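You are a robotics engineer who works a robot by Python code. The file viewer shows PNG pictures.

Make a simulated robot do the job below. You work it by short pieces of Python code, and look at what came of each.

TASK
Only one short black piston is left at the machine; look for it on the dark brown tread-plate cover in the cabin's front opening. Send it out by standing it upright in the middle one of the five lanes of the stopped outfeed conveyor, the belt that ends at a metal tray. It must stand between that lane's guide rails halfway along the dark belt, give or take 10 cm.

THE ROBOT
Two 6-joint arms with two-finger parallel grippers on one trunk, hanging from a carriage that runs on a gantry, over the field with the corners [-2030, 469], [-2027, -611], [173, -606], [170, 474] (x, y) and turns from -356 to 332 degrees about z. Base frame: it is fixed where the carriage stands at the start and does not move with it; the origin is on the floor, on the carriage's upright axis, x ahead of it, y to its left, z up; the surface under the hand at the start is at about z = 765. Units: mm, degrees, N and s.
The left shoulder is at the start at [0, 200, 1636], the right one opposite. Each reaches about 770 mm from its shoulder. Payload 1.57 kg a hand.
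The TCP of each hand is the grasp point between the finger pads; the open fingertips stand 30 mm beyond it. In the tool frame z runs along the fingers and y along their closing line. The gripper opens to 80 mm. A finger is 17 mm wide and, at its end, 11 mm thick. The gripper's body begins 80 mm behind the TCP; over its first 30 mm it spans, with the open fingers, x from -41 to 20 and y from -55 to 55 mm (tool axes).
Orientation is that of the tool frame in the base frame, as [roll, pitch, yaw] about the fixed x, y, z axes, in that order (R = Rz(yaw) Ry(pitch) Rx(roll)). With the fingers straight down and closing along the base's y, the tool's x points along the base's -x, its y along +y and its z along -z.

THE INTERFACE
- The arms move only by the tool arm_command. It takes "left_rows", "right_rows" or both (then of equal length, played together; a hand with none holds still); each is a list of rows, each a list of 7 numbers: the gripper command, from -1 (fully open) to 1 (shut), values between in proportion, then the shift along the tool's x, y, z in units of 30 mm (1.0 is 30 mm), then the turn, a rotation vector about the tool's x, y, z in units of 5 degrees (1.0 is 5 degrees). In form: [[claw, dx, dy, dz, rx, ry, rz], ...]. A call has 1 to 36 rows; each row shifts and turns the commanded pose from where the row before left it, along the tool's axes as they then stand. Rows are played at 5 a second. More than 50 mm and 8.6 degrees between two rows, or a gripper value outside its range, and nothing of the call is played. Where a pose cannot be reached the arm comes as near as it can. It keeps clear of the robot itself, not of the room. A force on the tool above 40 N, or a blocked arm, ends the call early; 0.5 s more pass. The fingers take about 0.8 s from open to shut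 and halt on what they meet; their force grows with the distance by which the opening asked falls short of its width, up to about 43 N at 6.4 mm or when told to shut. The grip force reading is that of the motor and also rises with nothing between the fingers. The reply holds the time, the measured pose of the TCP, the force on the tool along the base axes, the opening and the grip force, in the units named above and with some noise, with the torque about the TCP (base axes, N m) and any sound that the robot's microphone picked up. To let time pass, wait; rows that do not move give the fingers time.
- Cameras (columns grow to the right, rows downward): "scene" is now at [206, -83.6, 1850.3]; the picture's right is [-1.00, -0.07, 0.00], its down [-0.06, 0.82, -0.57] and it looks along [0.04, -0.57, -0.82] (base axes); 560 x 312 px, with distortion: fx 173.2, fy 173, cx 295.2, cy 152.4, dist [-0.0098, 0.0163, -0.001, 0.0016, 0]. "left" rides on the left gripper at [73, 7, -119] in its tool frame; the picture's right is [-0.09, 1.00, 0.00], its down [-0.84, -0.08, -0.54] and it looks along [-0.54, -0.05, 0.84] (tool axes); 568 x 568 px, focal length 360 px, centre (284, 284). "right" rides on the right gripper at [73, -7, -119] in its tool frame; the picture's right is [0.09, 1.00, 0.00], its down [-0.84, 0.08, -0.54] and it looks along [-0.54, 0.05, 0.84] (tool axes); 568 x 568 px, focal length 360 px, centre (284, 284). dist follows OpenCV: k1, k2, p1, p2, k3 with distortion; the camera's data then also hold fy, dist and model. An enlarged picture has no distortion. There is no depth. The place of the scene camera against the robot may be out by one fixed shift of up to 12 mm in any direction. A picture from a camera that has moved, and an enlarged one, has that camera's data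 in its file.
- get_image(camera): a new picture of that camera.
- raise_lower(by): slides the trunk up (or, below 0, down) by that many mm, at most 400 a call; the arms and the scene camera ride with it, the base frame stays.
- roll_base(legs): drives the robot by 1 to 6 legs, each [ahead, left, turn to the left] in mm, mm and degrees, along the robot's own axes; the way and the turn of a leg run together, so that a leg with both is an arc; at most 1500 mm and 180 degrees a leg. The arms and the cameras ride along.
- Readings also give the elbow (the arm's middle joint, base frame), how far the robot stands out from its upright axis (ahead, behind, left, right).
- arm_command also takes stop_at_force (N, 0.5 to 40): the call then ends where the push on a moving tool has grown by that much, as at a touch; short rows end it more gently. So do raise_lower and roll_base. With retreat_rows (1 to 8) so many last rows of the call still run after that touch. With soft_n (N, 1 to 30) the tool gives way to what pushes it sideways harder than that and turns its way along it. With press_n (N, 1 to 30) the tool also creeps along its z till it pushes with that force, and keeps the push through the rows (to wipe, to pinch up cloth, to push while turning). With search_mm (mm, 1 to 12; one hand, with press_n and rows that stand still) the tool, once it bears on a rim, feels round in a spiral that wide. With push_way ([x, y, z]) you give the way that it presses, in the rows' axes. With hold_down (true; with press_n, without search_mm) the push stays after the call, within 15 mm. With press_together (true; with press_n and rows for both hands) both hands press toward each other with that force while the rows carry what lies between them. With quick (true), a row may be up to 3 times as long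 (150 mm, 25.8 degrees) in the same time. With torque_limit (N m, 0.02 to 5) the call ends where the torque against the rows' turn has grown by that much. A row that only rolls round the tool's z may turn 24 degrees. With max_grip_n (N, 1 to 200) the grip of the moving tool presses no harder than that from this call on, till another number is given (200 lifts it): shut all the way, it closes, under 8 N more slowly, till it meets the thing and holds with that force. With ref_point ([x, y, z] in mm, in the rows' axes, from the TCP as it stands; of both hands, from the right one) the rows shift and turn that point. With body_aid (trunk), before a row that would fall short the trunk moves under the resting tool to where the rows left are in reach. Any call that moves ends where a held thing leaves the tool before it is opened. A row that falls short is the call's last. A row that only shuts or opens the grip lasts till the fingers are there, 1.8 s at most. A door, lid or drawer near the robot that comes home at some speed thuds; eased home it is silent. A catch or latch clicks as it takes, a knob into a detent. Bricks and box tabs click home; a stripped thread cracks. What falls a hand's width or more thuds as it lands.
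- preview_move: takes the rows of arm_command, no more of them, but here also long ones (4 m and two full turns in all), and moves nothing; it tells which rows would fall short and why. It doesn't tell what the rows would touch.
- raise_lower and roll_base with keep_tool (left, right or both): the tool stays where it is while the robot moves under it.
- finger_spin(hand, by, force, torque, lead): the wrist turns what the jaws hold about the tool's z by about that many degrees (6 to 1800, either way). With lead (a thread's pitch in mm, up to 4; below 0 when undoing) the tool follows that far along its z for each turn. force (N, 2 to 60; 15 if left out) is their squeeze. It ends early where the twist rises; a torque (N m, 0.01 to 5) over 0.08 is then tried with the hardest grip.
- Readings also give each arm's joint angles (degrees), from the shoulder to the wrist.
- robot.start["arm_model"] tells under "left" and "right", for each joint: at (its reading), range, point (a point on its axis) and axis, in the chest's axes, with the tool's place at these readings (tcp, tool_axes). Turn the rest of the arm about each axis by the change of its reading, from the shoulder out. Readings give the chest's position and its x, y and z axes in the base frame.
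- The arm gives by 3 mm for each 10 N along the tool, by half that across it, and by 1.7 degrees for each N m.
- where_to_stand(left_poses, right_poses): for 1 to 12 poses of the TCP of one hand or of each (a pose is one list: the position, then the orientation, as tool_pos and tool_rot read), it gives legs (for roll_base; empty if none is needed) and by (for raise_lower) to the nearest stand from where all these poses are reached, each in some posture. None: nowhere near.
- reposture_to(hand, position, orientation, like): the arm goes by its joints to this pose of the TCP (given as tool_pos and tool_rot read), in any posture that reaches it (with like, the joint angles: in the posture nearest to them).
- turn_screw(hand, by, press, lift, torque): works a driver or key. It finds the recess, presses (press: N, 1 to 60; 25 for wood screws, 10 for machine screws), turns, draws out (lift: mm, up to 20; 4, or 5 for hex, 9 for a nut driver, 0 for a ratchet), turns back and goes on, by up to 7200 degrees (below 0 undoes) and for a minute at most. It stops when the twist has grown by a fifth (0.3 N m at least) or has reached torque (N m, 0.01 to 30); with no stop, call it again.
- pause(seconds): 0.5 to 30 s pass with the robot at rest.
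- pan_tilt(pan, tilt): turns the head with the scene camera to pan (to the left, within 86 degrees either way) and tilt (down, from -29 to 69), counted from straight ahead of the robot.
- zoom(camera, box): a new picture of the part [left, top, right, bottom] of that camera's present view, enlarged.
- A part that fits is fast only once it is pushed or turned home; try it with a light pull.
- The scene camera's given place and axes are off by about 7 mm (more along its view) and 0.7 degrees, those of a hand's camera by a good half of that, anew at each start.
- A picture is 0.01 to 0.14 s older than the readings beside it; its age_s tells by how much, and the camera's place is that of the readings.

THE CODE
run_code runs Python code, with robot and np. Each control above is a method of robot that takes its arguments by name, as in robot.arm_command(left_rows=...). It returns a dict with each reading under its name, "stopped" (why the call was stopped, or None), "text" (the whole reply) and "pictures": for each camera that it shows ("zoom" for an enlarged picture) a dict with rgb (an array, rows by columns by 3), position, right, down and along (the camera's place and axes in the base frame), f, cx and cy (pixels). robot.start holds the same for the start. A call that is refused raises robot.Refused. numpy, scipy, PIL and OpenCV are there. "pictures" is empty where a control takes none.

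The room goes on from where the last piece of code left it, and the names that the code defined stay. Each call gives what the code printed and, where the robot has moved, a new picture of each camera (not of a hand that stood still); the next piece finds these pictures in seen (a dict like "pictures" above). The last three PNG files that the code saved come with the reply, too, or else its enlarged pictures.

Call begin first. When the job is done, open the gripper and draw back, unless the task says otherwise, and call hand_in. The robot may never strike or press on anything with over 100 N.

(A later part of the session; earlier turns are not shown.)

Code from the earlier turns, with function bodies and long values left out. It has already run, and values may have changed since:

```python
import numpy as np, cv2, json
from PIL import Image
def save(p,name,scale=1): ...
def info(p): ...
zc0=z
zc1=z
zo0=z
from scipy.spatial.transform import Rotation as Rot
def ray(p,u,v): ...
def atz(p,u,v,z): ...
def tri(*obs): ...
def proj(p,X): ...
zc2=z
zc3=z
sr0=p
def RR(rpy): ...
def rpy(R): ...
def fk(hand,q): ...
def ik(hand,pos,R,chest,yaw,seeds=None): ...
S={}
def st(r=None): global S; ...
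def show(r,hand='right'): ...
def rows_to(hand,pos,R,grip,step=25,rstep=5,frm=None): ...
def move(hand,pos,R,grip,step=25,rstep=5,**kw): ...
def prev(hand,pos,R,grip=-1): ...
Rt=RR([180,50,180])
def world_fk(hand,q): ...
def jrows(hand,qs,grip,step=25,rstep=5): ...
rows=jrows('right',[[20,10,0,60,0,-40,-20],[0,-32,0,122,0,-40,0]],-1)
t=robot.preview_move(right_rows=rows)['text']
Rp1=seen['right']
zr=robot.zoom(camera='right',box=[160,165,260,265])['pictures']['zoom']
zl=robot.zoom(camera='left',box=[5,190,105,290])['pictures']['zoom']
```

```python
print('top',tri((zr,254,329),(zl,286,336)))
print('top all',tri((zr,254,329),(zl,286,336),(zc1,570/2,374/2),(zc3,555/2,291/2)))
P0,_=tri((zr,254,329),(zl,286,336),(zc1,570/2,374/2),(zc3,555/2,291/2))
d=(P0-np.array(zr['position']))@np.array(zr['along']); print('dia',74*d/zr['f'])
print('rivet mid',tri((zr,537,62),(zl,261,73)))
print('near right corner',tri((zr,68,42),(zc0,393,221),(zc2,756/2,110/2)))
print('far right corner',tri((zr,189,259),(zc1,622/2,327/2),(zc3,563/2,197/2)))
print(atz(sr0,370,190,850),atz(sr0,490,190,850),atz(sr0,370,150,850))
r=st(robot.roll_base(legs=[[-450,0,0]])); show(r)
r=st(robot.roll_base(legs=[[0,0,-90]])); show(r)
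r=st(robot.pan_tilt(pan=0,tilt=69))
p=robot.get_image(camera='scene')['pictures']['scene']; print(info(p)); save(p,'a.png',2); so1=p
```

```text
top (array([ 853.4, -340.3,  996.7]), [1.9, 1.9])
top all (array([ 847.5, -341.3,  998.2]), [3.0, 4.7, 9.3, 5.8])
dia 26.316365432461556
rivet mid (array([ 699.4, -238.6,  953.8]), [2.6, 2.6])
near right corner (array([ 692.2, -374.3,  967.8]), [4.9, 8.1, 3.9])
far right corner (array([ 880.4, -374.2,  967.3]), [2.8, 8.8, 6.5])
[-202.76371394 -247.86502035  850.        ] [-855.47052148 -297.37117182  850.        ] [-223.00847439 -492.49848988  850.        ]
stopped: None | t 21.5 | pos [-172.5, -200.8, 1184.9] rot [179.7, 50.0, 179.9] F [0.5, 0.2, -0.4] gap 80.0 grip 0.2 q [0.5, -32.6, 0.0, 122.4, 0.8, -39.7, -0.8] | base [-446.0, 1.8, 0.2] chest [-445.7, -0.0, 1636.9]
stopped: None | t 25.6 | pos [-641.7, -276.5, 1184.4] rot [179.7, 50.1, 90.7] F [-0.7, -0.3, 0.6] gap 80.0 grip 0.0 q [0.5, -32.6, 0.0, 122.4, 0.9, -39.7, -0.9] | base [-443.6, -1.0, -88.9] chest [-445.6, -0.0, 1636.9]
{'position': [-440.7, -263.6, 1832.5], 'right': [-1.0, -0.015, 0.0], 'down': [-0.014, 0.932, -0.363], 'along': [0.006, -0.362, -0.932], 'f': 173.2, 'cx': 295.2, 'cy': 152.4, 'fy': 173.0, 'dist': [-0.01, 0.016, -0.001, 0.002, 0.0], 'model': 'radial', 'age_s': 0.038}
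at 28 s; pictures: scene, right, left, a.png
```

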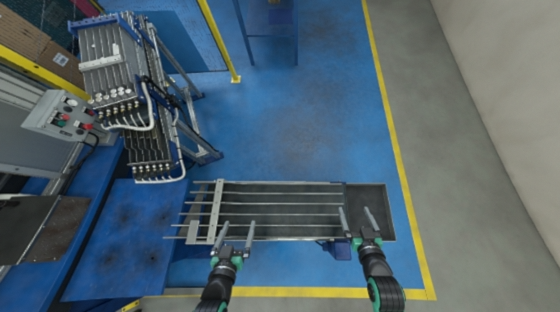

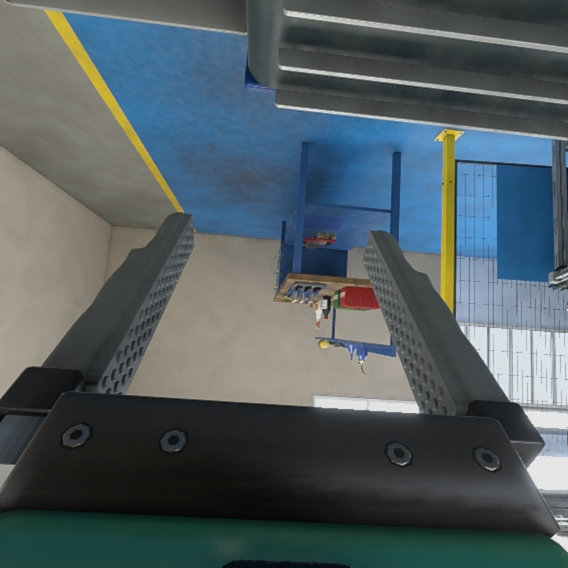

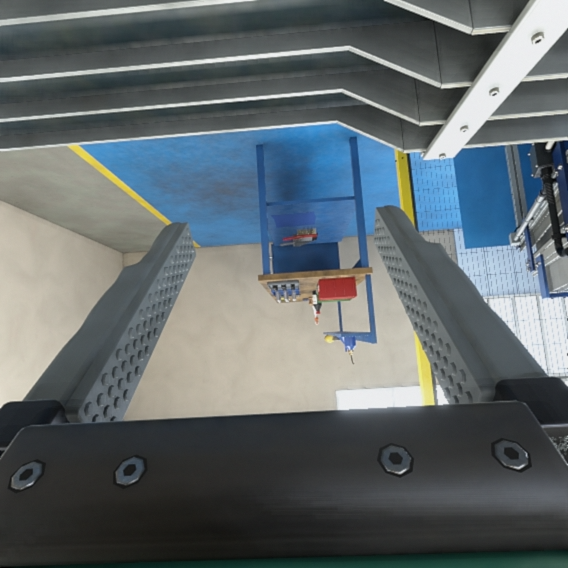

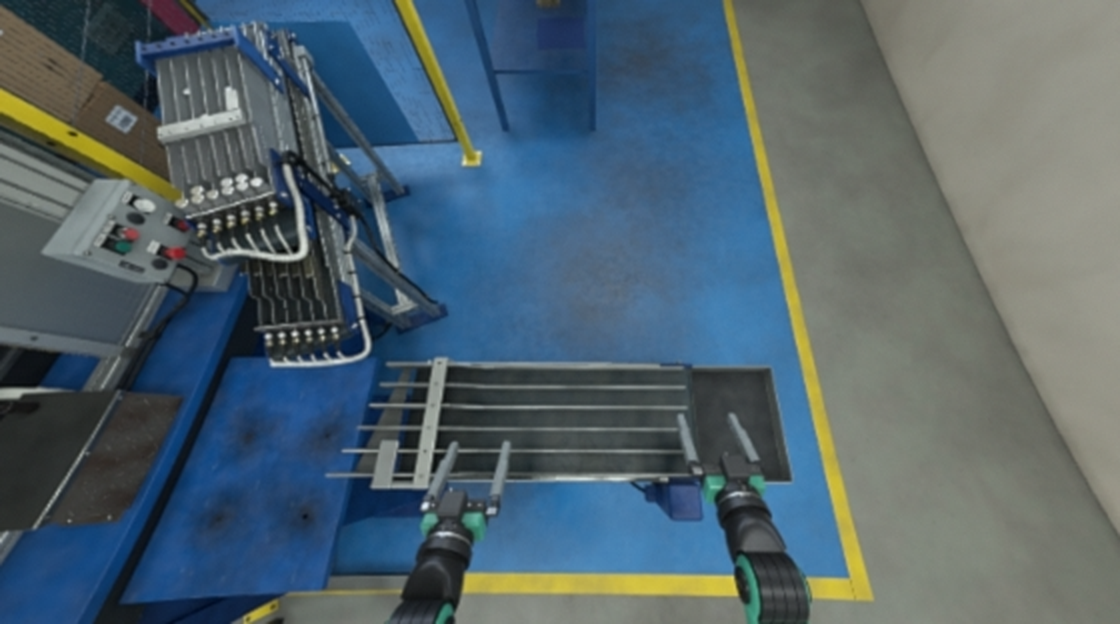

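```python
Lo1=seen['left']; Ro1=seen['right']
z1=robot.zoom(camera='scene',box=[155,170,275,250])['pictures']['zoom']; print(info(z1)); save(z1,'a.png',2)
z2=robot.zoom(camera='scene',box=[285,170,405,250])['pictures']['zoom']; print(info(z2)); save(z2,'b.png',2)
save(Lo1,'c.png',2)
```

```text
{'position': [-440.7, -263.6, 1832.5], 'right': [-1.0, -0.015, 0.0], 'down': [-0.014, 0.932, -0.363], 'along': [0.006, -0.362, -0.932], 'f': 671.4, 'cx': 591.7, 'cy': -68.5, 'age_s': 0.038}
{'position': [-440.7, -263.6, 1832.5], 'right': [-1.0, -0.015, 0.0], 'down': [-0.014, 0.932, -0.363], 'along': [0.006, -0.362, -0.932], 'f': 672.2, 'cx': 87.2, 'cy': -68.6, 'age_s': 0.038}
at 28 s; pictures: a.png, b.png, c.png
```

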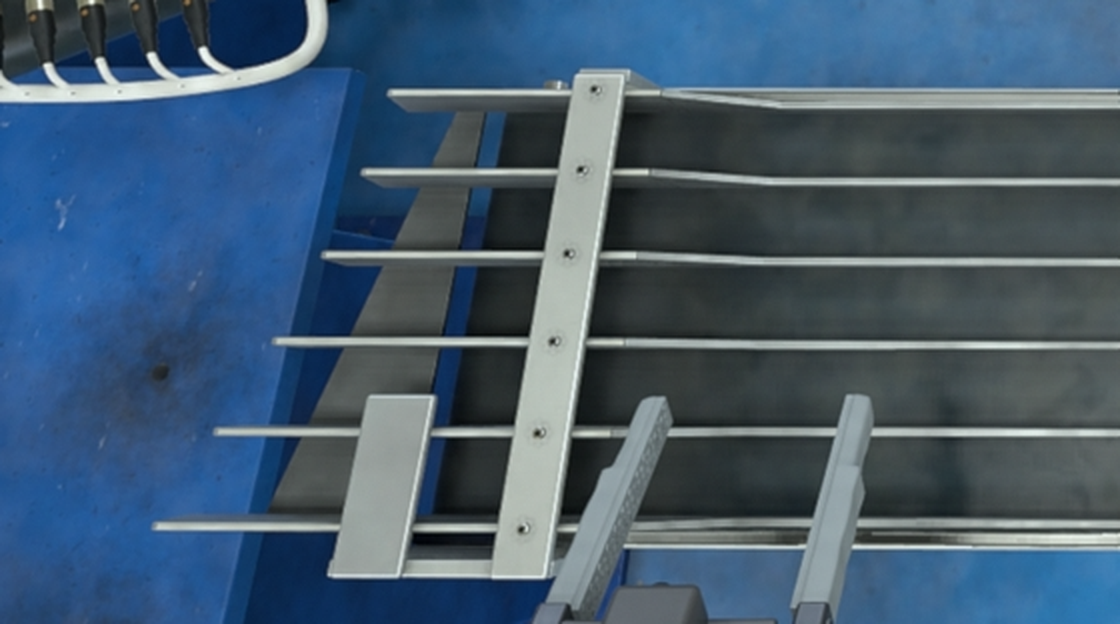

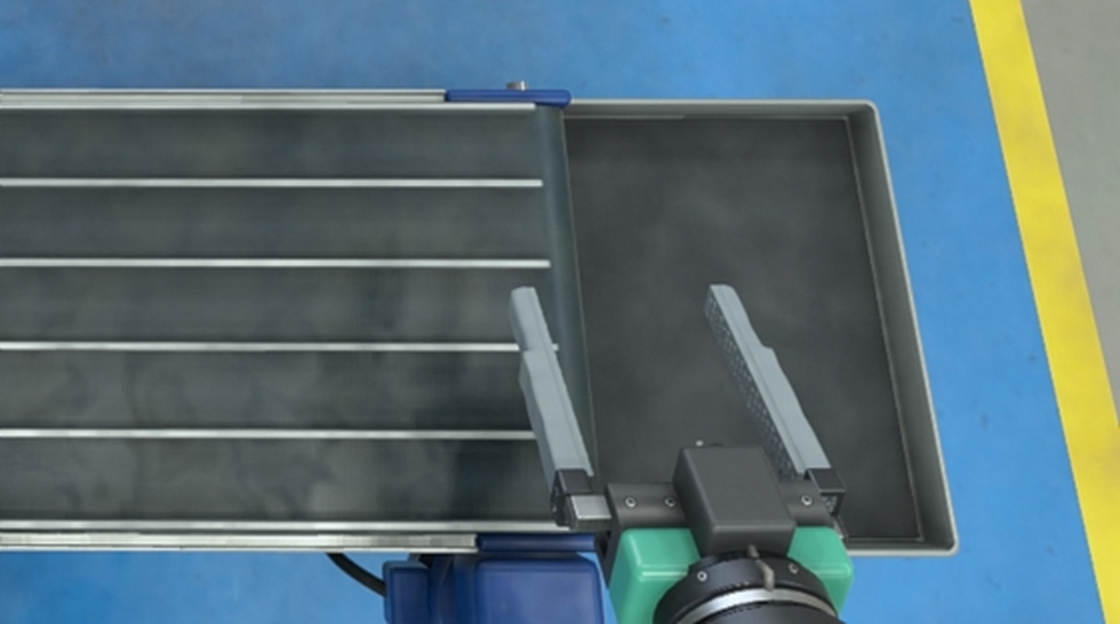

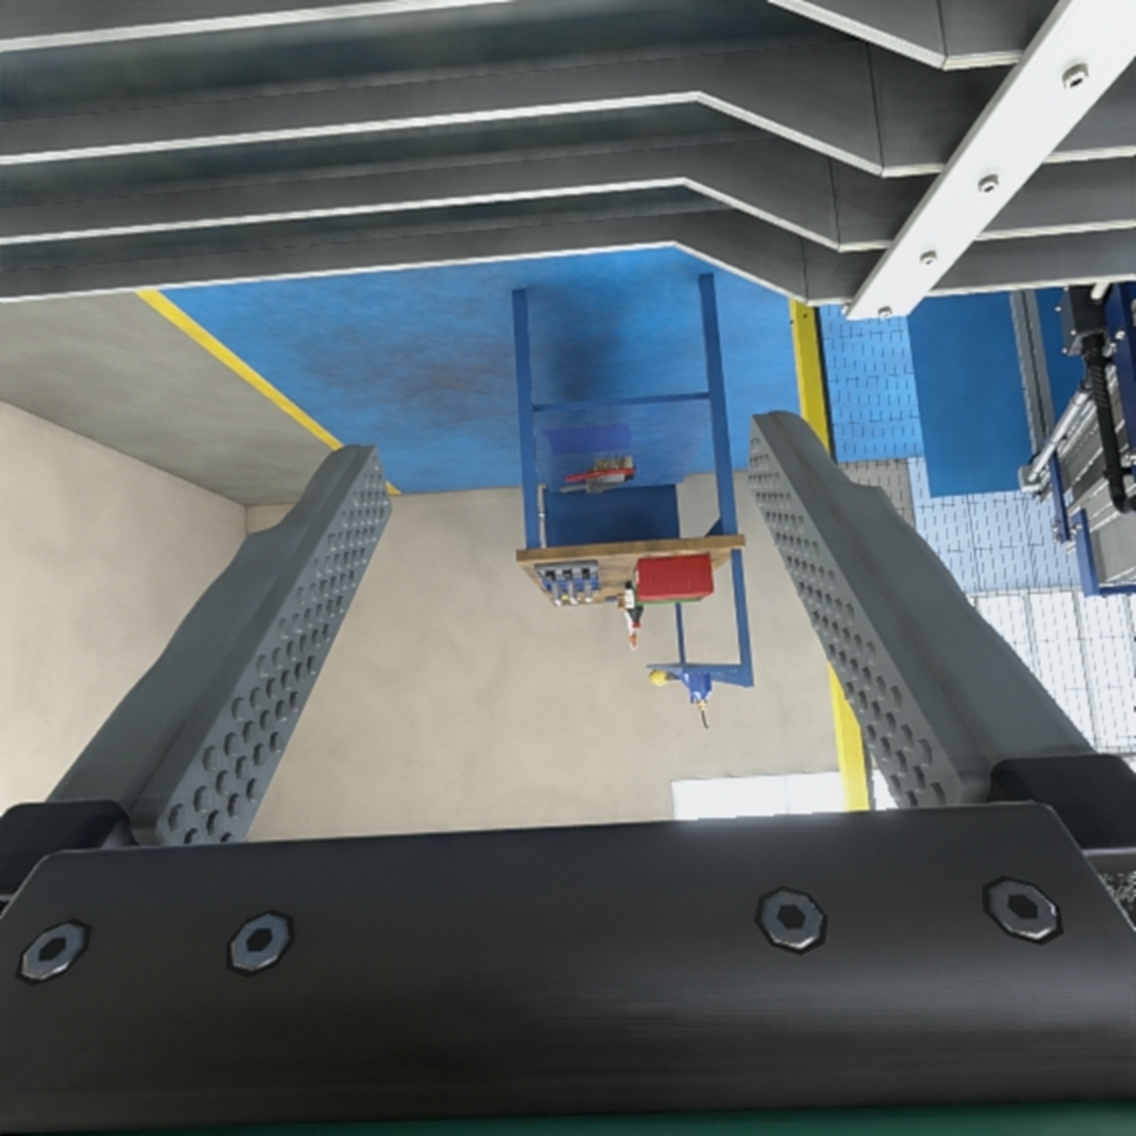

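```python
for a,b in [((596,90),(885,313)),((583,170),(928,257)),((569,253),(988,184)),((555,341),(1075,76))]:
    print('screw',tri((z1,a[0]/2,a[1]/2),(Lo1,b[0]/2,b[1]/2)))
for a,b in [((780,104),(677,243)),((772,181),(685,181)),((765,261),(700,95))]:
    print('bend low',tri((z1,a[0]/2,a[1]/2),(Lo1,b[0]/2,b[1]/2)))
for a,b in [((662,93),(808,302)),((650,172),(839,248)),((637,255),(883,174)),((625,342),(944,66))]:
    print('bend high',tri((z1,a[0]/2,a[1]/2),(Lo1,b[0]/2,b[1]/2)))
for a,b in [((535,106),(276,104)),((542,184),(279,68)),((550,264),(285,13))]:
    print('rail end',tri((z2,a[0]/2,a[1]/2),(Ro1,b[0],b[1])))
print('screws scene/scene')
for a,b in [((524,527),(330,413)),((539,432),(317,348)),((555,341),(304,287)),((569,253),(293,231))]:
    print(tri((z1,a[0]/2,a[1]/2),(zo0,b[0]/2,b[1]/2)))
print('belt start',tri((z1,436/2,512/2),(zo0,192/2,395/2)))
```

```text
screw (array([ -92.6, -417.4, 1058.4]), [4.4, 4.4])
screw (array([ -92.8, -371.6, 1057.2]), [4.4, 4.4])
screw (array([ -93. , -325.7, 1057.3]), [4.5, 4.5])
screw (array([ -93.7, -279.2, 1057.4]), [4.7, 4.7])
bend low (array([-186.2, -421. , 1011.2]), [4.4, 4.4])
bend low (array([-187.5, -374.5, 1011.2]), [4.1, 4.1])
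bend low (array([-188. , -328.4, 1009.9]), [4.8, 4.8])
bend high (array([-127.4, -418.4, 1049. ]), [4.5, 4.5])
bend high (array([-127.7, -372.6, 1049.1]), [4.5, 4.5])
bend high (array([-127.7, -326.4, 1049.3]), [4.6, 4.6])
bend high (array([-128.5, -280. , 1049.2]), [4.7, 4.7])
rail end (array([-652.1, -424.4, 1015.1]), [5.8, 5.8])
rail end (array([-652. , -377.3, 1018.2]), [5.5, 5.5])
rail end (array([-651.9, -331.1, 1018.9]), [6.3, 6.3])
screws scene/scene
(array([-104.9, -192.9, 1071.4]), [1.9, 1.9])
(array([-104.4, -237.7, 1072.4]), [2.0, 2.0])
(array([-104. , -283.2, 1071.9]), [2.8, 2.8])
(array([-103.6, -328.6, 1073. ]), [3.0, 3.0])
belt start (array([ -18.4, -200.1,  996.6]), [9.8, 9.8])
at 28 s; pictures: none, as the robot has not moved
```

```python
def Rtool(pitch,head): return RR([0,0,head])@RR([180,pitch,180])
PP=np.array([850,-341,1005.])
seed=[[30,30,0,40,0,-45,0]]
for yaw,by in [(45,-150),(60,-150),(60,-100),(75,-100)]:
  sh=np.array([165+200*np.sin(np.radians(yaw)),by-200*np.cos(np.radians(yaw))])
  head=np.degrees(np.arctan2(PP[1]-sh[1],PP[0]-sh[0]))
  for dz in (0,-50,-100):
    out=[]
    for pit in (15,20,25):
        R=Rtool(pit,head)
        out.append([ik('right',p,R,[165,by,1637+dz],yaw,seeds=seed) for p in (PP,PP+[0,0,60],PP-R[:,2]*80)])
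    print(yaw,by,dz,round(head))
    for o in out: print('    ',[ (x[0][0],x[0][1],x[0][3],x[0][5]) if x else None for x in o])
```

```text
45 -150 0 -5
     [None, None, None]
     [None, None, None]
     [None, None, None]
45 -150 -50 -5
     [None, None, None]
     [None, None, None]
     [None, None, None]
45 -150 -100 -5
     [None, None, None]
     [None, None, None]
     [None, None, None]
60 -150 0 -10
     [None, None, None]
     [None, None, (70.1, 40.1, 23.3, -43.4)]
     [None, None, (70.1, 30.2, 40.2, -45.4)]
60 -150 -50 -10
     [None, None, None]
     [None, (70.1, 45.6, 21.4, -47.0), None]
     [None, (70.1, 36.6, 38.0, -49.6), None]
60 -150 -100 -10
     [None, None, None]
     [None, None, None]
     [(70.1, 39.0, 30.4, -44.5), None, None]
60 -100 0 -15
     [None, None, None]
     [None, None, None]
     [None, None, (75.4, 35.2, 30.5, -40.7)]
60 -100 -50 -15
     [None, None, None]
     [None, None, None]
     [None, (75.4, 42.8, 25.2, -43.1), None]
60 -100 -100 -15
     [None, (75.4, 60.9, 2.0, -48.2), None]
     [None, None, None]
     [None, None, None]
75 -100 0 -21
     [None, None, None]
     [None, None, None]
     [None, None, (96.0, 33.2, 34.5, -42.6)]
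75 -100 -50 -21
     [None, None, None]
     [None, None, None]
     [None, (96.0, 40.1, 30.9, -46.0), None]
75 -100 -100 -21
     [None, None, None]
     [None, None, None]
     [(96.0, 46.5, 14.4, -35.8), None, None]
at 28 s; pictures: none, as the robot has not moved
```

```python
for yaw,by in [(70,-220),(80,-250),(80,-305)]:
  sh=np.array([168+200*np.sin(np.radians(yaw)),by-200*np.cos(np.radians(yaw))])
  head=np.degrees(np.arctan2(PP[1]-sh[1],PP[0]-sh[0]))
  for dz in (-50,-80,-110):
    out=[]
    for pit in (20,25):
        R=Rtool(pit,head)
        out.append([ik('right',p,R,[168,by,1637+dz],yaw,seeds=seed) for p in (PP,PP+[0,0,30],PP+[0,0,60],PP-R[:,2]*80)])
    print(yaw,by,dz,round(head))
    for o in out: print('    ',[ (x[0][0],x[0][1],x[0][3],x[0][5]) if x else None for x in o])
for q in ([0,-25,0,135,0,-25,0],[0,-30,0,140,0,-30,0]):
    t,R,pts=fk('left',q); print(np.round(t),np.round(rpy(R)),np.round(pts[3]),np.round(pts[5]))
```

```text
70 -220 -50 -6
     [None, (76.1, 41.2, 22.3, -43.5), None, None]
     [None, (76.1, 33.0, 37.0, -44.9), None, None]
70 -220 -80 -6
     [(76.1, 41.2, 22.3, -43.5), None, None, None]
     [(76.1, 33.0, 37.0, -44.9), None, None, None]
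70 -220 -110 -6
     [None, None, None, None]
     [None, None, None, None]
80 -250 -50 -7
     [None, (86.6, 35.5, 34.1, -49.6), None, None]
     [None, (86.6, 29.6, 43.2, -47.8), None, None]
80 -250 -80 -7
     [(86.6, 35.5, 34.1, -49.6), None, None, None]
     [(86.6, 29.6, 43.2, -47.8), None, None, None]
80 -250 -110 -7
     [None, None, None, None]
     [None, None, None, None]
80 -305 -50 0
     [None, (80.2, 34.0, 37.0, -51.0), None, None]
     [(80.2, 39.6, 14.4, -28.8), (80.2, 28.5, 45.2, -48.7), None, None]
80 -305 -80 0
     [(80.2, 34.0, 37.0, -51.0), None, None, None]
     [(80.2, 28.5, 45.2, -48.7), None, None, None]
80 -305 -110 0
     [None, None, None, None]
     [None, None, None, None]
[ 359.  200. -259.] [-180.   85. -180.] [ -98.  200. -289.] [ 135.  200. -240.]
[ 331.  200. -269.] [-180.   80. -180.] [-122.  200. -279.] [ 110.  200. -230.]
at 28 s; pictures: none, as the robot has not moved
```

```python
rows=jrows('left',[[0,-30,0,138,0,-30,0]],-1)
t=robot.preview_move(left_rows=rows)['text']; print(len(rows),t)
if 'every row' in t: show(st(robot.arm_command(left_rows=rows)),'left')
def drive(x,y,h=None):
    x0,y0,h0=S['robot x, y, heading']; a=np.radians(h0); dx,dy=x-x0,y-y0
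    r=st(robot.roll_base(legs=[[float(dx*np.cos(a)+dy*np.sin(a)),float(-dx*np.sin(a)+dy*np.cos(a)),0]])); show(r); return r
def turn(h):
    r=st(robot.roll_base(legs=[[0,0,float(h-S['robot x, y, heading'][2])]])); show(r); return r
r=turn(80)
if not r['stopped']: r=drive(0,-270)
st(robot.pan_tilt(pan=-86,tilt=50)); print(S['stands out'])
p=robot.get_image(camera='scene')['pictures']['scene']; print(info(p)); save(p,'a.png',2)
```

```text
8 every row is in reach
stopped: None | t 29.8 | pos [-239.6, -329.5, 1352.9] rot [-179.8, 78.0, 91.0] F [0.6, 0.5, -0.4] gap 79.8 grip 0.1 q [0.3, -29.9, 0.0, 138.3, 0.5, -30.4, -0.5] | base [-443.6, -1.0, -88.9] chest [-445.6, -0.0, 1636.9]
stopped: None | t 37.0 | pos [-202.8, 236.0, 1183.5] rot [179.8, 49.9, -99.5] F [-0.7, -0.2, 1.0] gap 80.0 grip 0.2 q [0.5, -32.6, 0.0, 122.4, 0.8, -39.7, -0.8] | base [-443.3, -3.0, 80.6] chest [-445.6, -0.0, 1636.9]
stopped: None | t 40.1 | pos [253.6, -35.6, 1182.8] rot [179.6, 50.1, -99.9] F [-0.6, 0.3, 0.3] gap 80.0 grip 0.0 q [0.5, -32.6, 0.0, 122.4, 0.8, -39.7, -0.9] | base [9.5, -271.0, 80.6] chest [10.4, -271.3, 1636.6]
[363.0, 190.0, 263.0, 263.0]
{'position': [133.5, -82.2, 1857.6], 'right': [-0.096, -0.995, 0.0], 'down': [-0.764, 0.074, -0.641], 'along': [0.638, -0.062, -0.767], 'f': 173.2, 'cx': 295.2, 'cy': 152.4, 'fy': 173.0, 'dist': [-0.01, 0.016, -0.001, 0.002, 0.0], 'model': 'radial', 'age_s': 0.055}
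at 42 s; pictures: scene, right, left, a.png
```

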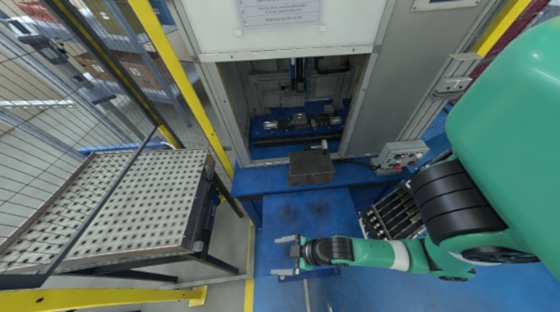

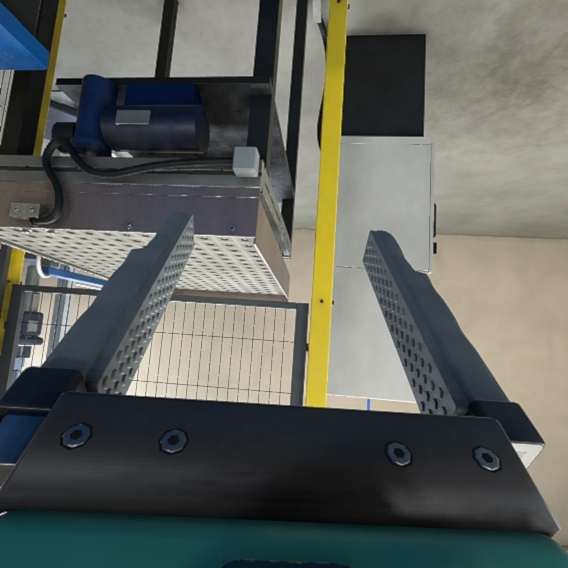

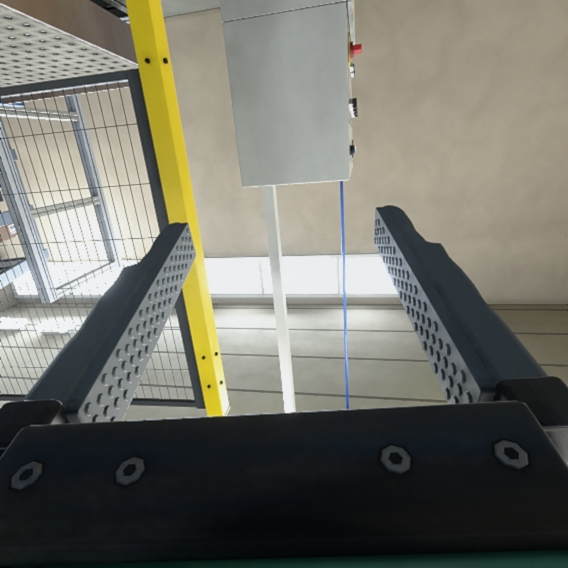

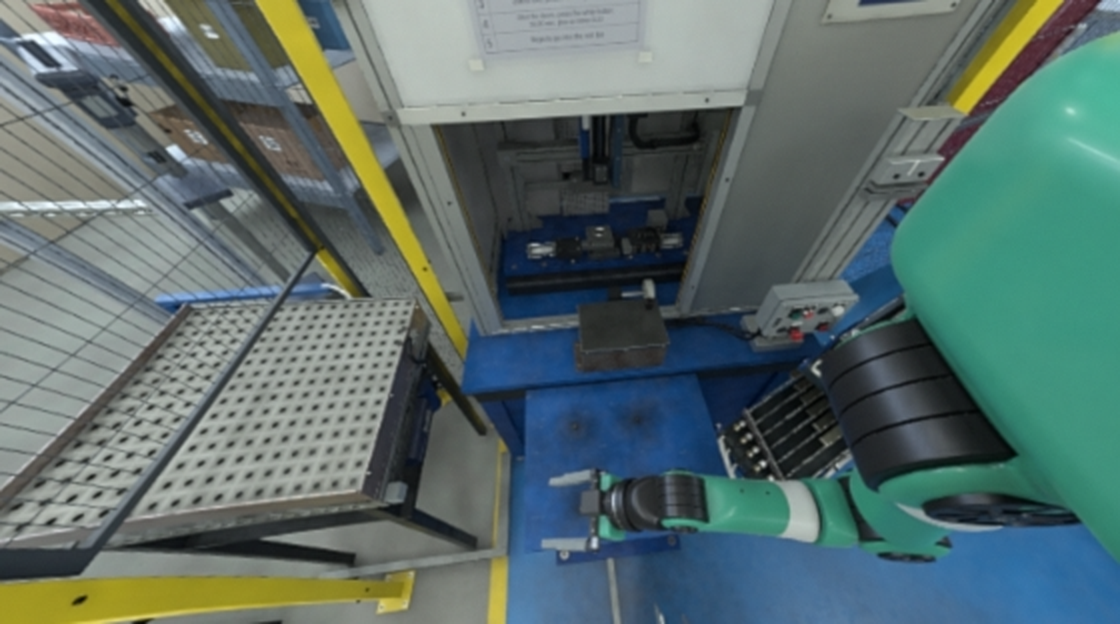

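```python
qT=[84,31,0,44,0,-50,0]
q0=np.array(S['right_joint angles'])
for s in np.linspace(0,1,6): print(np.round(world_fk('right',q0+(np.array(qT)-q0)*s)[0]))
rows=jrows('right',[qT],-1,step=30,rstep=6)
t=robot.preview_move(right_rows=rows)['text']; print(len(rows),t)
if 'every row' in t: show(st(robot.arm_command(right_rows=rows)))
```

```text
[ 253.  -36. 1185.]
[ 351.  -18. 1135.]
[ 462.  -35. 1101.]
[ 570.  -96. 1084.]
[ 658. -199. 1083.]
[ 705. -336. 1097.]
25 every row is in reach
stopped: None | t 47.8 | pos [705.0, -336.1, 1094.6] rot [-180.0, 25.1, 176.1] F [-0.5, 0.6, 0.3] gap 80.0 grip 0.0 q [84.3, 30.9, 0.0, 43.7, 0.1, -49.5, -0.1] | base [9.8, -271.1, 80.6] chest [10.8, -271.4, 1636.6]
at 48 s; pictures: scene, right
```

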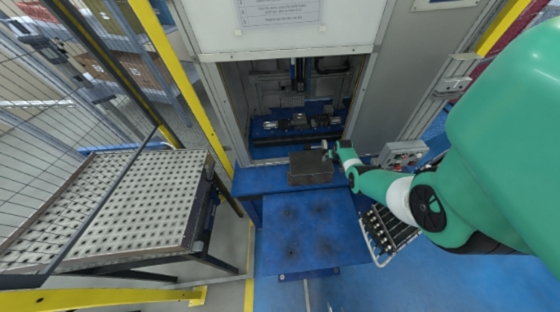

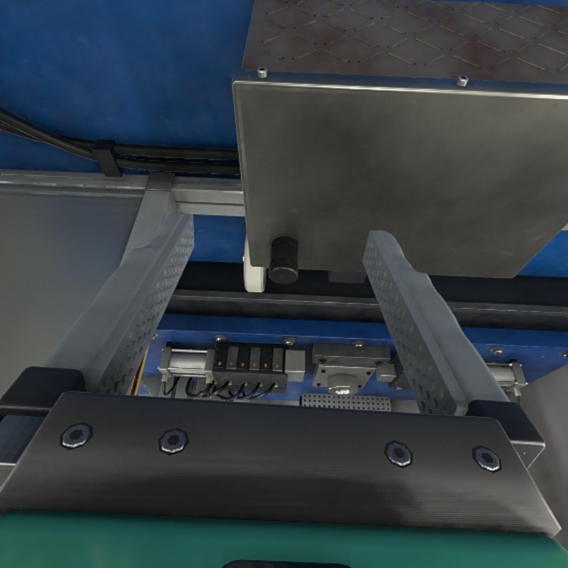

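```python
Rp2=seen['right']
zr2=robot.zoom(camera='right',box=[230,210,330,310])['pictures']['zoom']; print(info(zr2)); save(zr2,'a.png')
save(Rp2,'b.png',2); save(Rp1,'c.png',2)
```

```text
{'position': [588.0, -334.8, 1171.5], 'right': [-0.018, 0.999, -0.039], 'down': [0.532, 0.042, 0.846], 'along': [0.847, -0.005, -0.532], 'f': 2041.8, 'cx': 306.7, 'cy': 420.3, 'age_s': 0.022}
at 48 s; pictures: a.png, b.png, c.png
```

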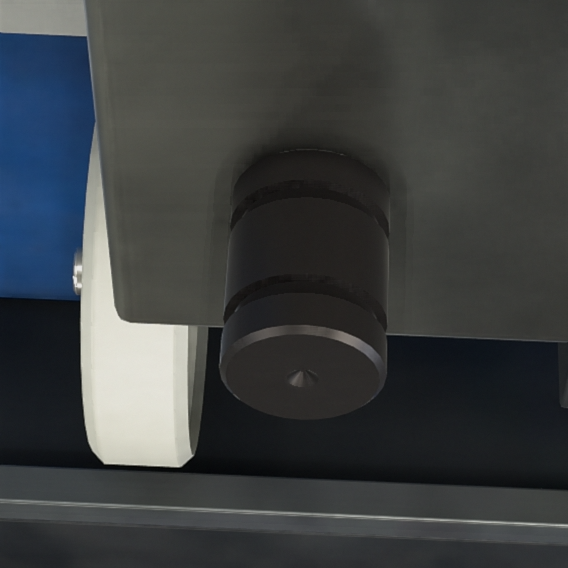

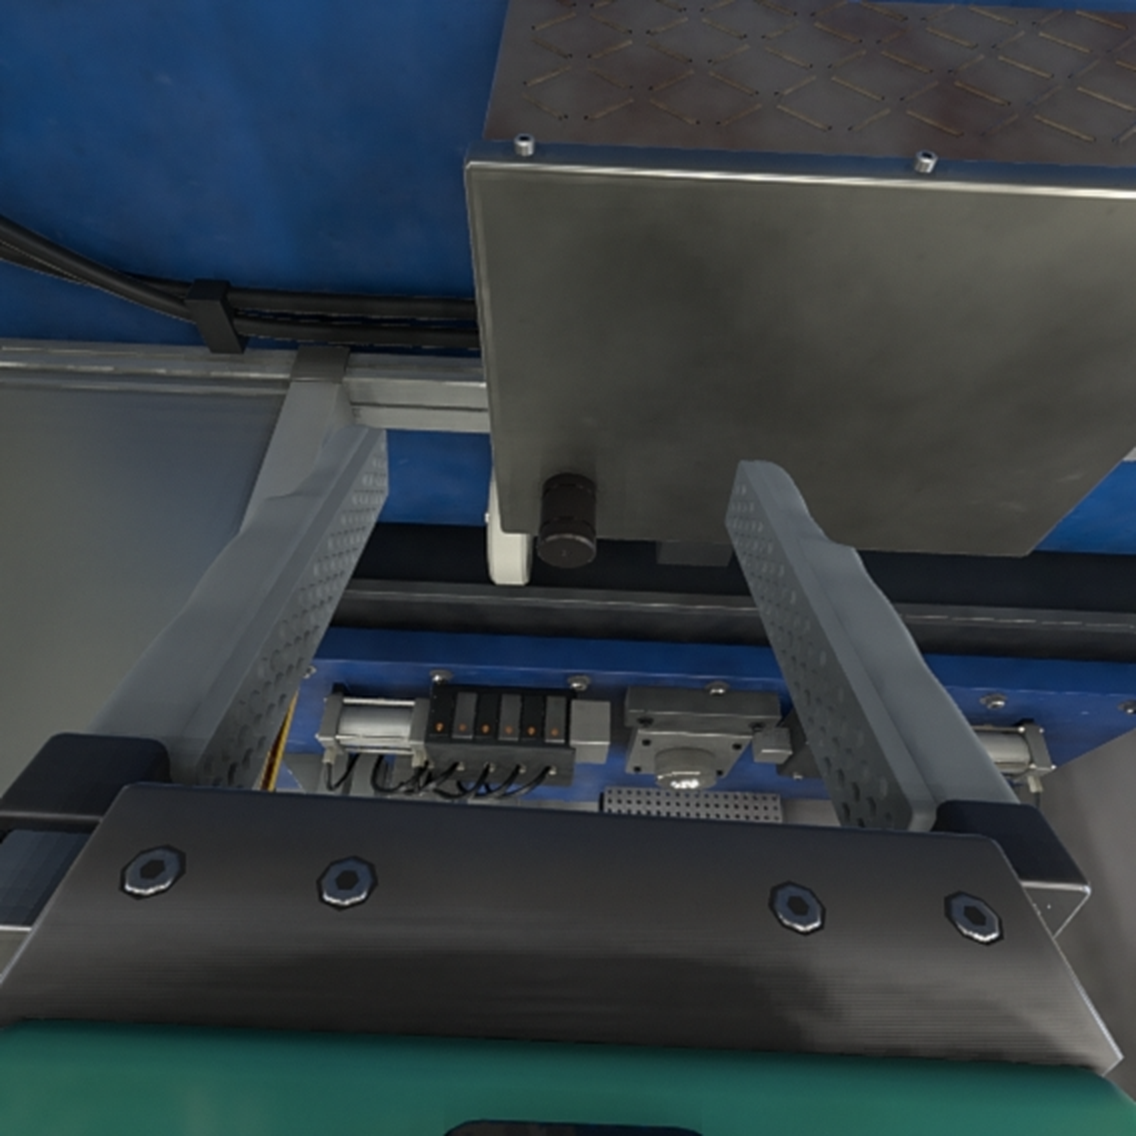

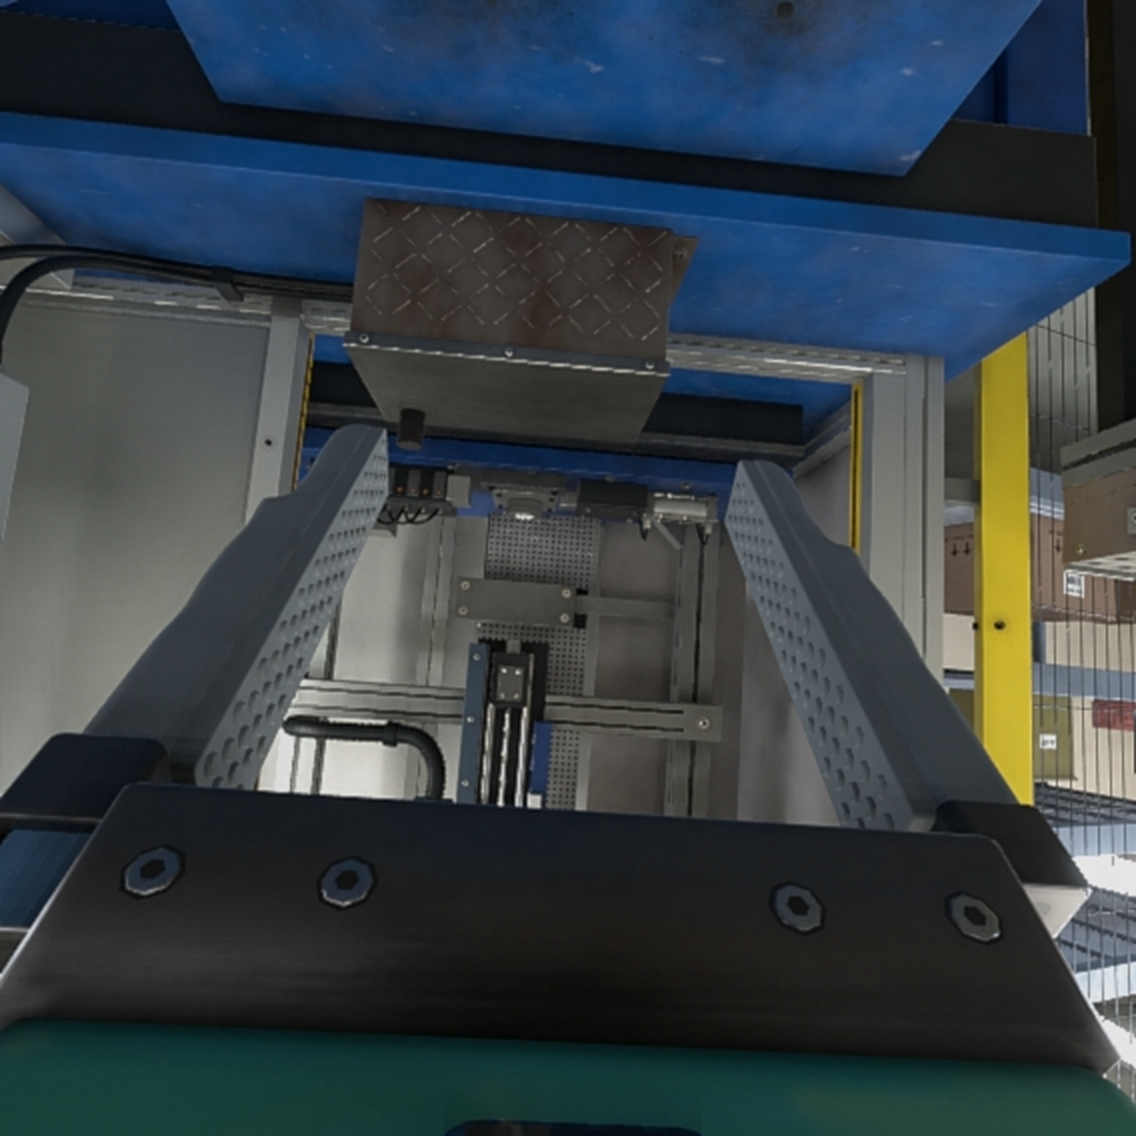

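```python
print('top',tri((zr,254,329),(zr2,303,376)), tri((zr,254,329),(zl,286,336),(zr2,303,376)))
print('rivet R',tri((Rp2,524/2,145/2),(zr,125,22)),'mid',tri((Rp2,926/2,160/2),(zr,537,62)))
print('far corner',tri((zr,189,259),(zr2,119,321)))
print('post front-left bottom',tri((Rp2,342/2,380/2),(Rp1,299/2,318/2)),'front right',tri((Rp2,290/2,379/2),(Rp1,270/2,316/2)))
print('wheel top',tri((zr2,140,440),(zc1,520/2,150/2)))
r=drive(90,-271)
Rp3=robot.get_image(camera='right')['pictures']['right']
```

```text
top (array([ 845.7, -338. , 1001.2]), [0.8, 0.8]) (array([ 850.9, -338.5,  997.6]), [2.1, 2.2, 1.3])
rivet R (array([ 699.9, -355.2,  955.8]), [1.3, 1.3]) mid (array([ 699.1, -238. ,  957.1]), [0.5, 0.5])
far corner (array([ 885.6, -371.8,  965. ]), [1.1, 1.1])
post front-left bottom (array([ 892.4, -477.7,  855.2]), [1.7, 1.7]) front right (array([ 893.4, -509. ,  855.2]), [1.8, 1.8])
wheel top (array([ 967. , -375.5,  942.1]), [2.8, 2.8])
stopped: None | t 49.1 | pos [783.2, -334.9, 1095.0] rot [-180.0, 25.1, 176.2] F [0.3, -0.3, 0.7] gap 80.0 grip 0.1 q [84.2, 30.9, 0.0, 43.7, 0.0, -49.6, 0.0] | base [89.2, -269.4, 80.4] chest [89.8, -270.4, 1636.9]
at 49 s; pictures: scene, right, left
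```

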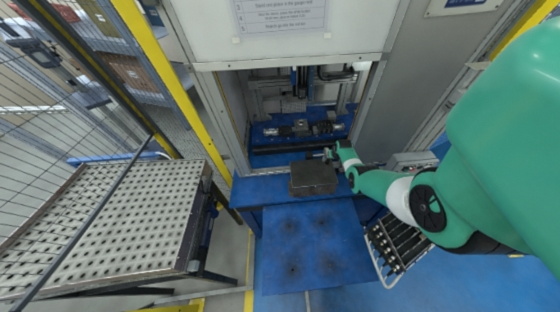

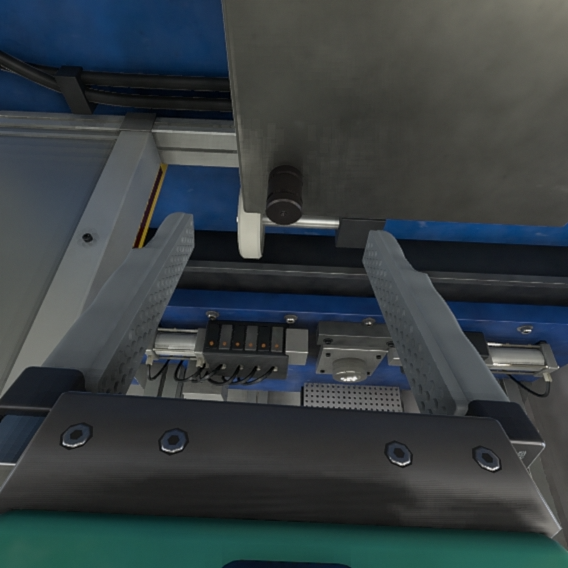

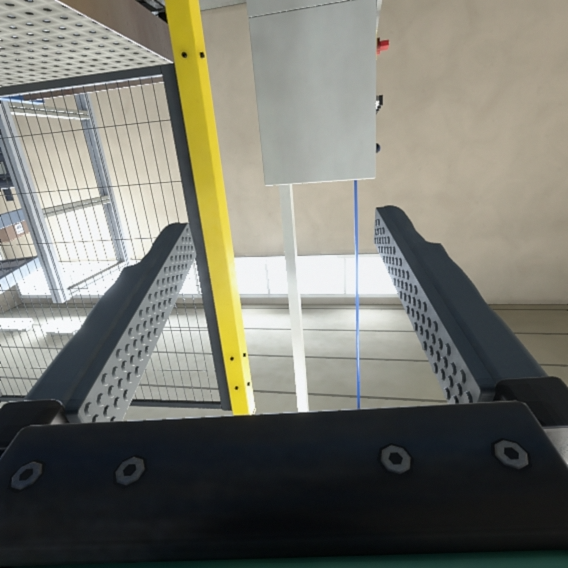

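```python
zr3=robot.zoom(camera='right',box=[235,145,335,245])['pictures']['zoom']; print(info(zr3)); 
im=np.asarray(zr3['rgb']).astype(float); im=(np.clip(im/160,0,1)**0.7*255).astype(np.uint8); Image.fromarray(im).resize((1136,1136),Image.LANCZOS).save('a.png')
im=np.asarray(zr2['rgb']).astype(float); im=(np.clip(im/160,0,1)**0.7*255).astype(np.uint8); Image.fromarray(im).resize((1136,1136),Image.LANCZOS).save('b.png')
```

```text
{'position': [666.4, -333.9, 1172.0], 'right': [-0.018, 0.999, -0.04], 'down': [0.531, 0.043, 0.846], 'along': [0.847, -0.006, -0.532], 'f': 2041.8, 'cx': 278.3, 'cy': 789.5, 'age_s': 0.022}
at 49 s; pictures: a.png, b.png
```

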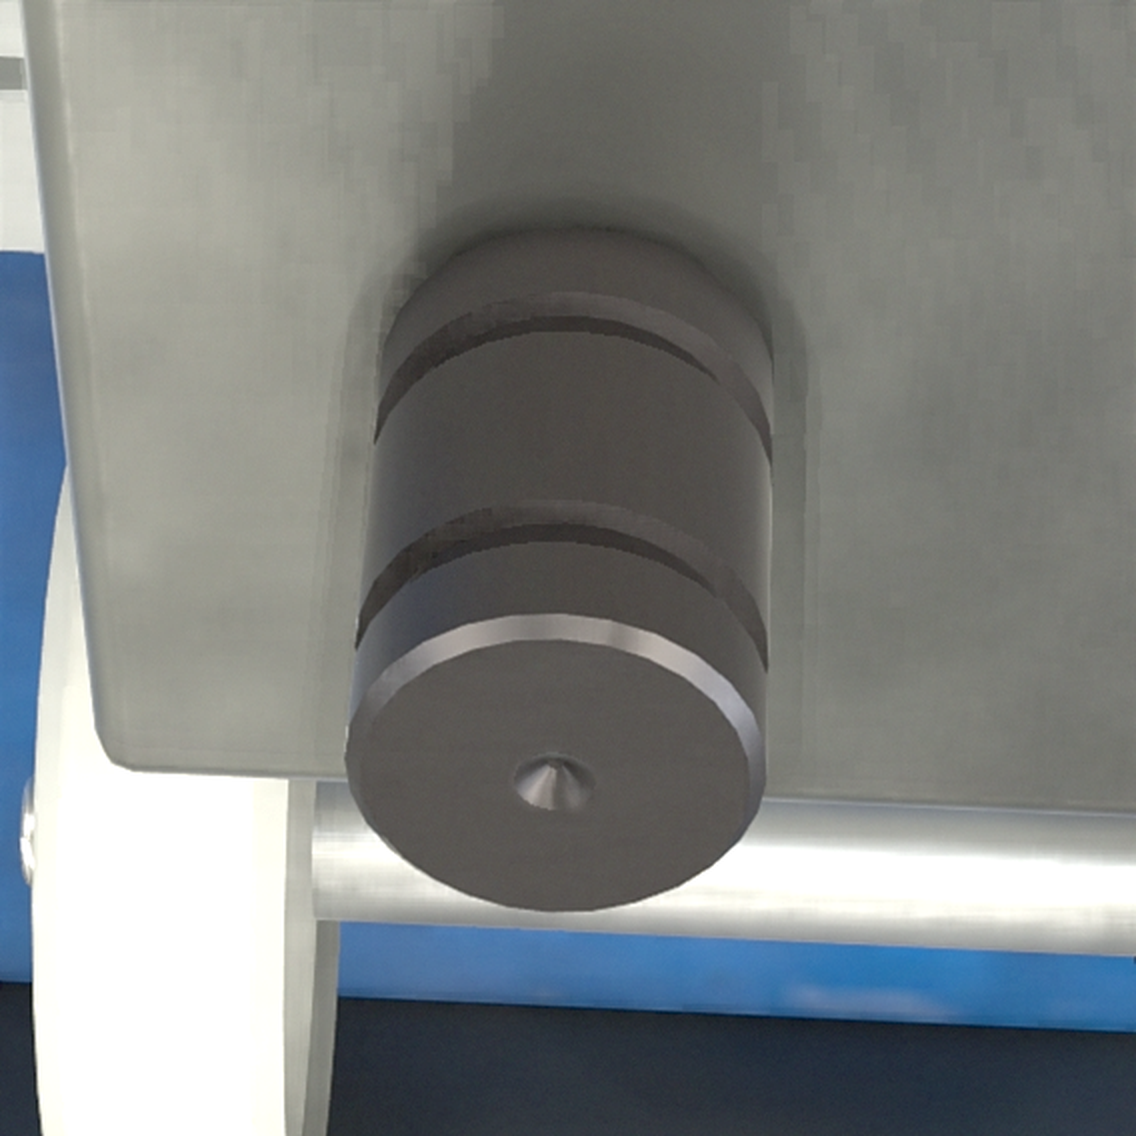

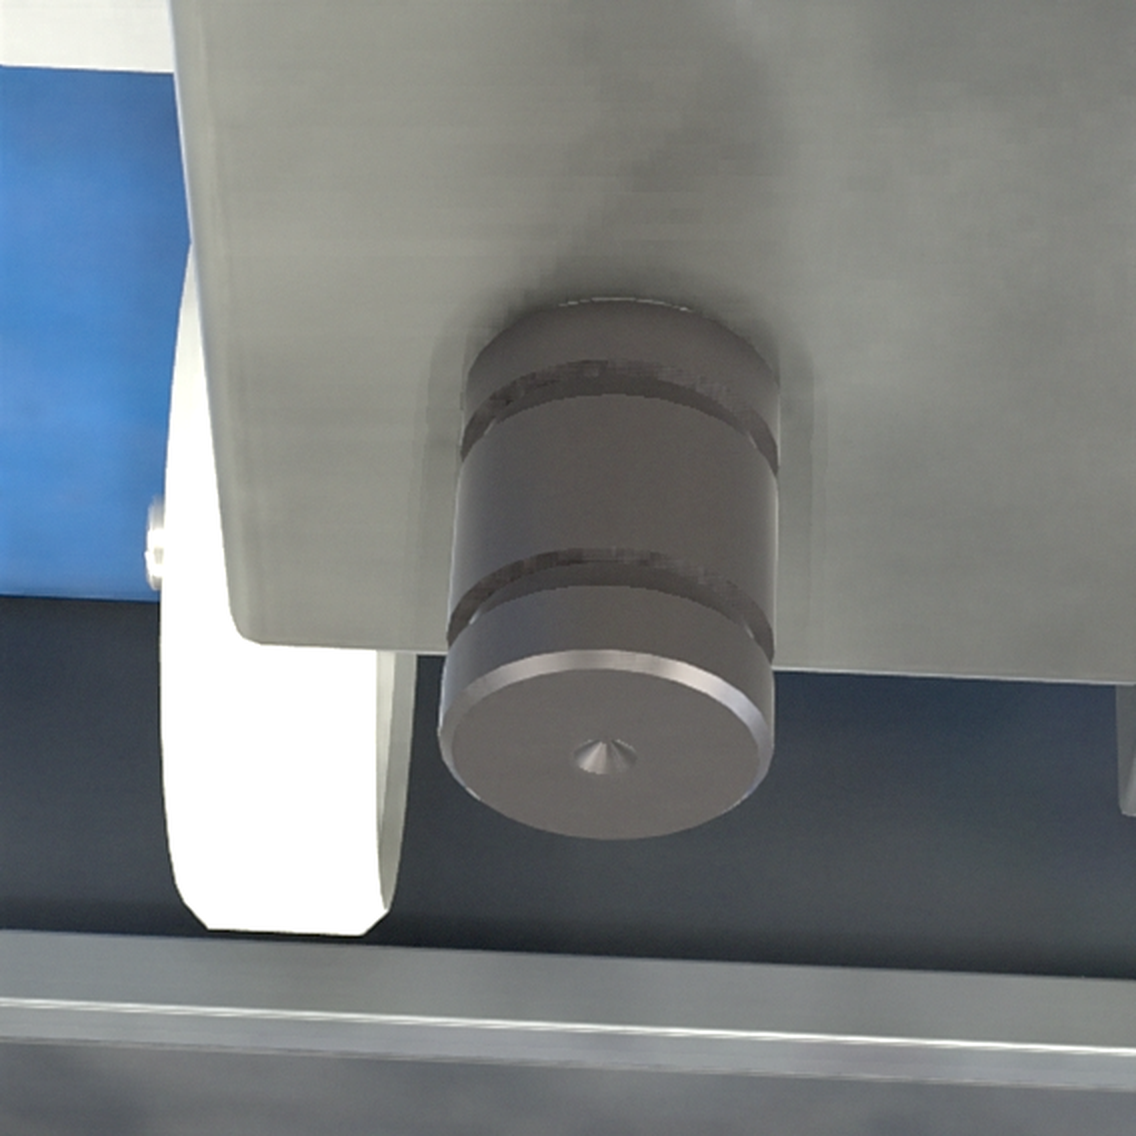

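```python
T,e=tri((zr2,605/2,756/2),(zr3,554/2,782/2)); print(T,e)
T,e=tri((zr,254,329),(zr2,605/2,756/2),(zr3,554/2,782/2)); print(T,e)
for z,w in ((zr2,335/2),(zr3,421/2)):
    print('dia',w*((T-np.array(z['position']))@np.array(z['along']))/z['f'])
for z,(u,v) in ((zr2,(622/2,298/2)),(zr3,(580/2,227/2))):
    o,d=ray(z,u,v); s=(T[0]-13-o[0])/d[0]; print('base front',o+d*s)
print('corner',tri((zr2,240/2,640/2),(zr3,108/2,765/2)))
for bx in (160,170):
  for pit in (18,20):
    R=Rtool(pit,-4)
    for dz in (-70,-80,-90):
        print(bx,pit,dz,ik('right',[T[0]-6,T[1],1005],R,[bx,-270,1637+dz],80.4,seeds=seed))
```

```text
[ 852.5 -337.6  997.6] [0.2, 0.2]
[ 848.9 -338.1 1000.2] [1.2, 0.7, 0.7]
dia 25.599447974826127
dia 25.354632214222743
base front [ 835.9        -337.65692309  965.61974267]
base front [ 835.9        -337.66598582  966.94935971]
corner (array([ 891.8, -371.5,  961. ]), [0.2, 0.2])
160 18 -70 [[84.5, 43.8, 0.0, 14.4, 0.1, -40.0, -0.2]]
160 18 -80 [[84.5, 38.0, 0.0, 29.8, 0.1, -49.8, -0.1]]
160 18 -90 [[84.5, 35.4, 0.0, 37.6, 0.0, -55.0, -0.1]]
160 20 -70 [[84.5, 38.4, 0.0, 25.4, 0.1, -43.8, -0.2]]
160 20 -80 [[84.5, 34.8, 0.0, 35.4, 0.1, -50.2, -0.2]]
160 20 -90 [[84.5, 32.9, 0.0, 41.8, 0.1, -54.7, -0.1]]
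170 18 -70 [[84.6, 35.7, 0.0, 31.7, 0.1, -49.4, -0.3]]
170 18 -80 [[84.6, 33.2, 0.0, 39.3, 0.1, -54.4, -0.3]]
170 18 -90 []
170 20 -70 [[84.6, 32.8, 0.0, 36.6, 0.1, -49.4, -0.3]]
170 20 -80 [[84.6, 30.8, 0.0, 43.0, 0.1, -53.8, -0.3]]
170 20 -90 []
at 49 s; pictures: none, as the robot has not moved
```

```python
r=drive(163,-270)
Rg=Rtool(20,-4)
G=np.array([844.2,-337.4,1004.0])
prev('right',G+[0,0,80],Rg)
move('right',G+[0,0,80],Rg,-1,step=8,rstep=2)
```

```text
stopped: None | t 50.3 | pos [855.9, -336.4, 1095.7] rot [-180.0, 25.1, 176.2] F [0.0, -0.3, 0.6] gap 80.0 grip 0.1 q [84.2, 30.9, 0.0, 43.7, 0.0, -49.5, 0.0] | base [160.7, -271.3, 80.4] chest [163.0, -270.2, 1636.4]
every row is in reach
stopped: None | t 51.4 | pos [844.9, -337.0, 1085.6] rot [180.0, 20.4, 176.2] F [0.2, -0.4, 0.1] gap 80.0 grip 0.0 q [84.5, 33.9, 0.0, 37.0, 0.3, -50.6, -0.5] | base [161.1, -271.3, 80.4] chest [163.4, -270.2, 1636.4]
at 51 s; pictures: scene, right, left
```

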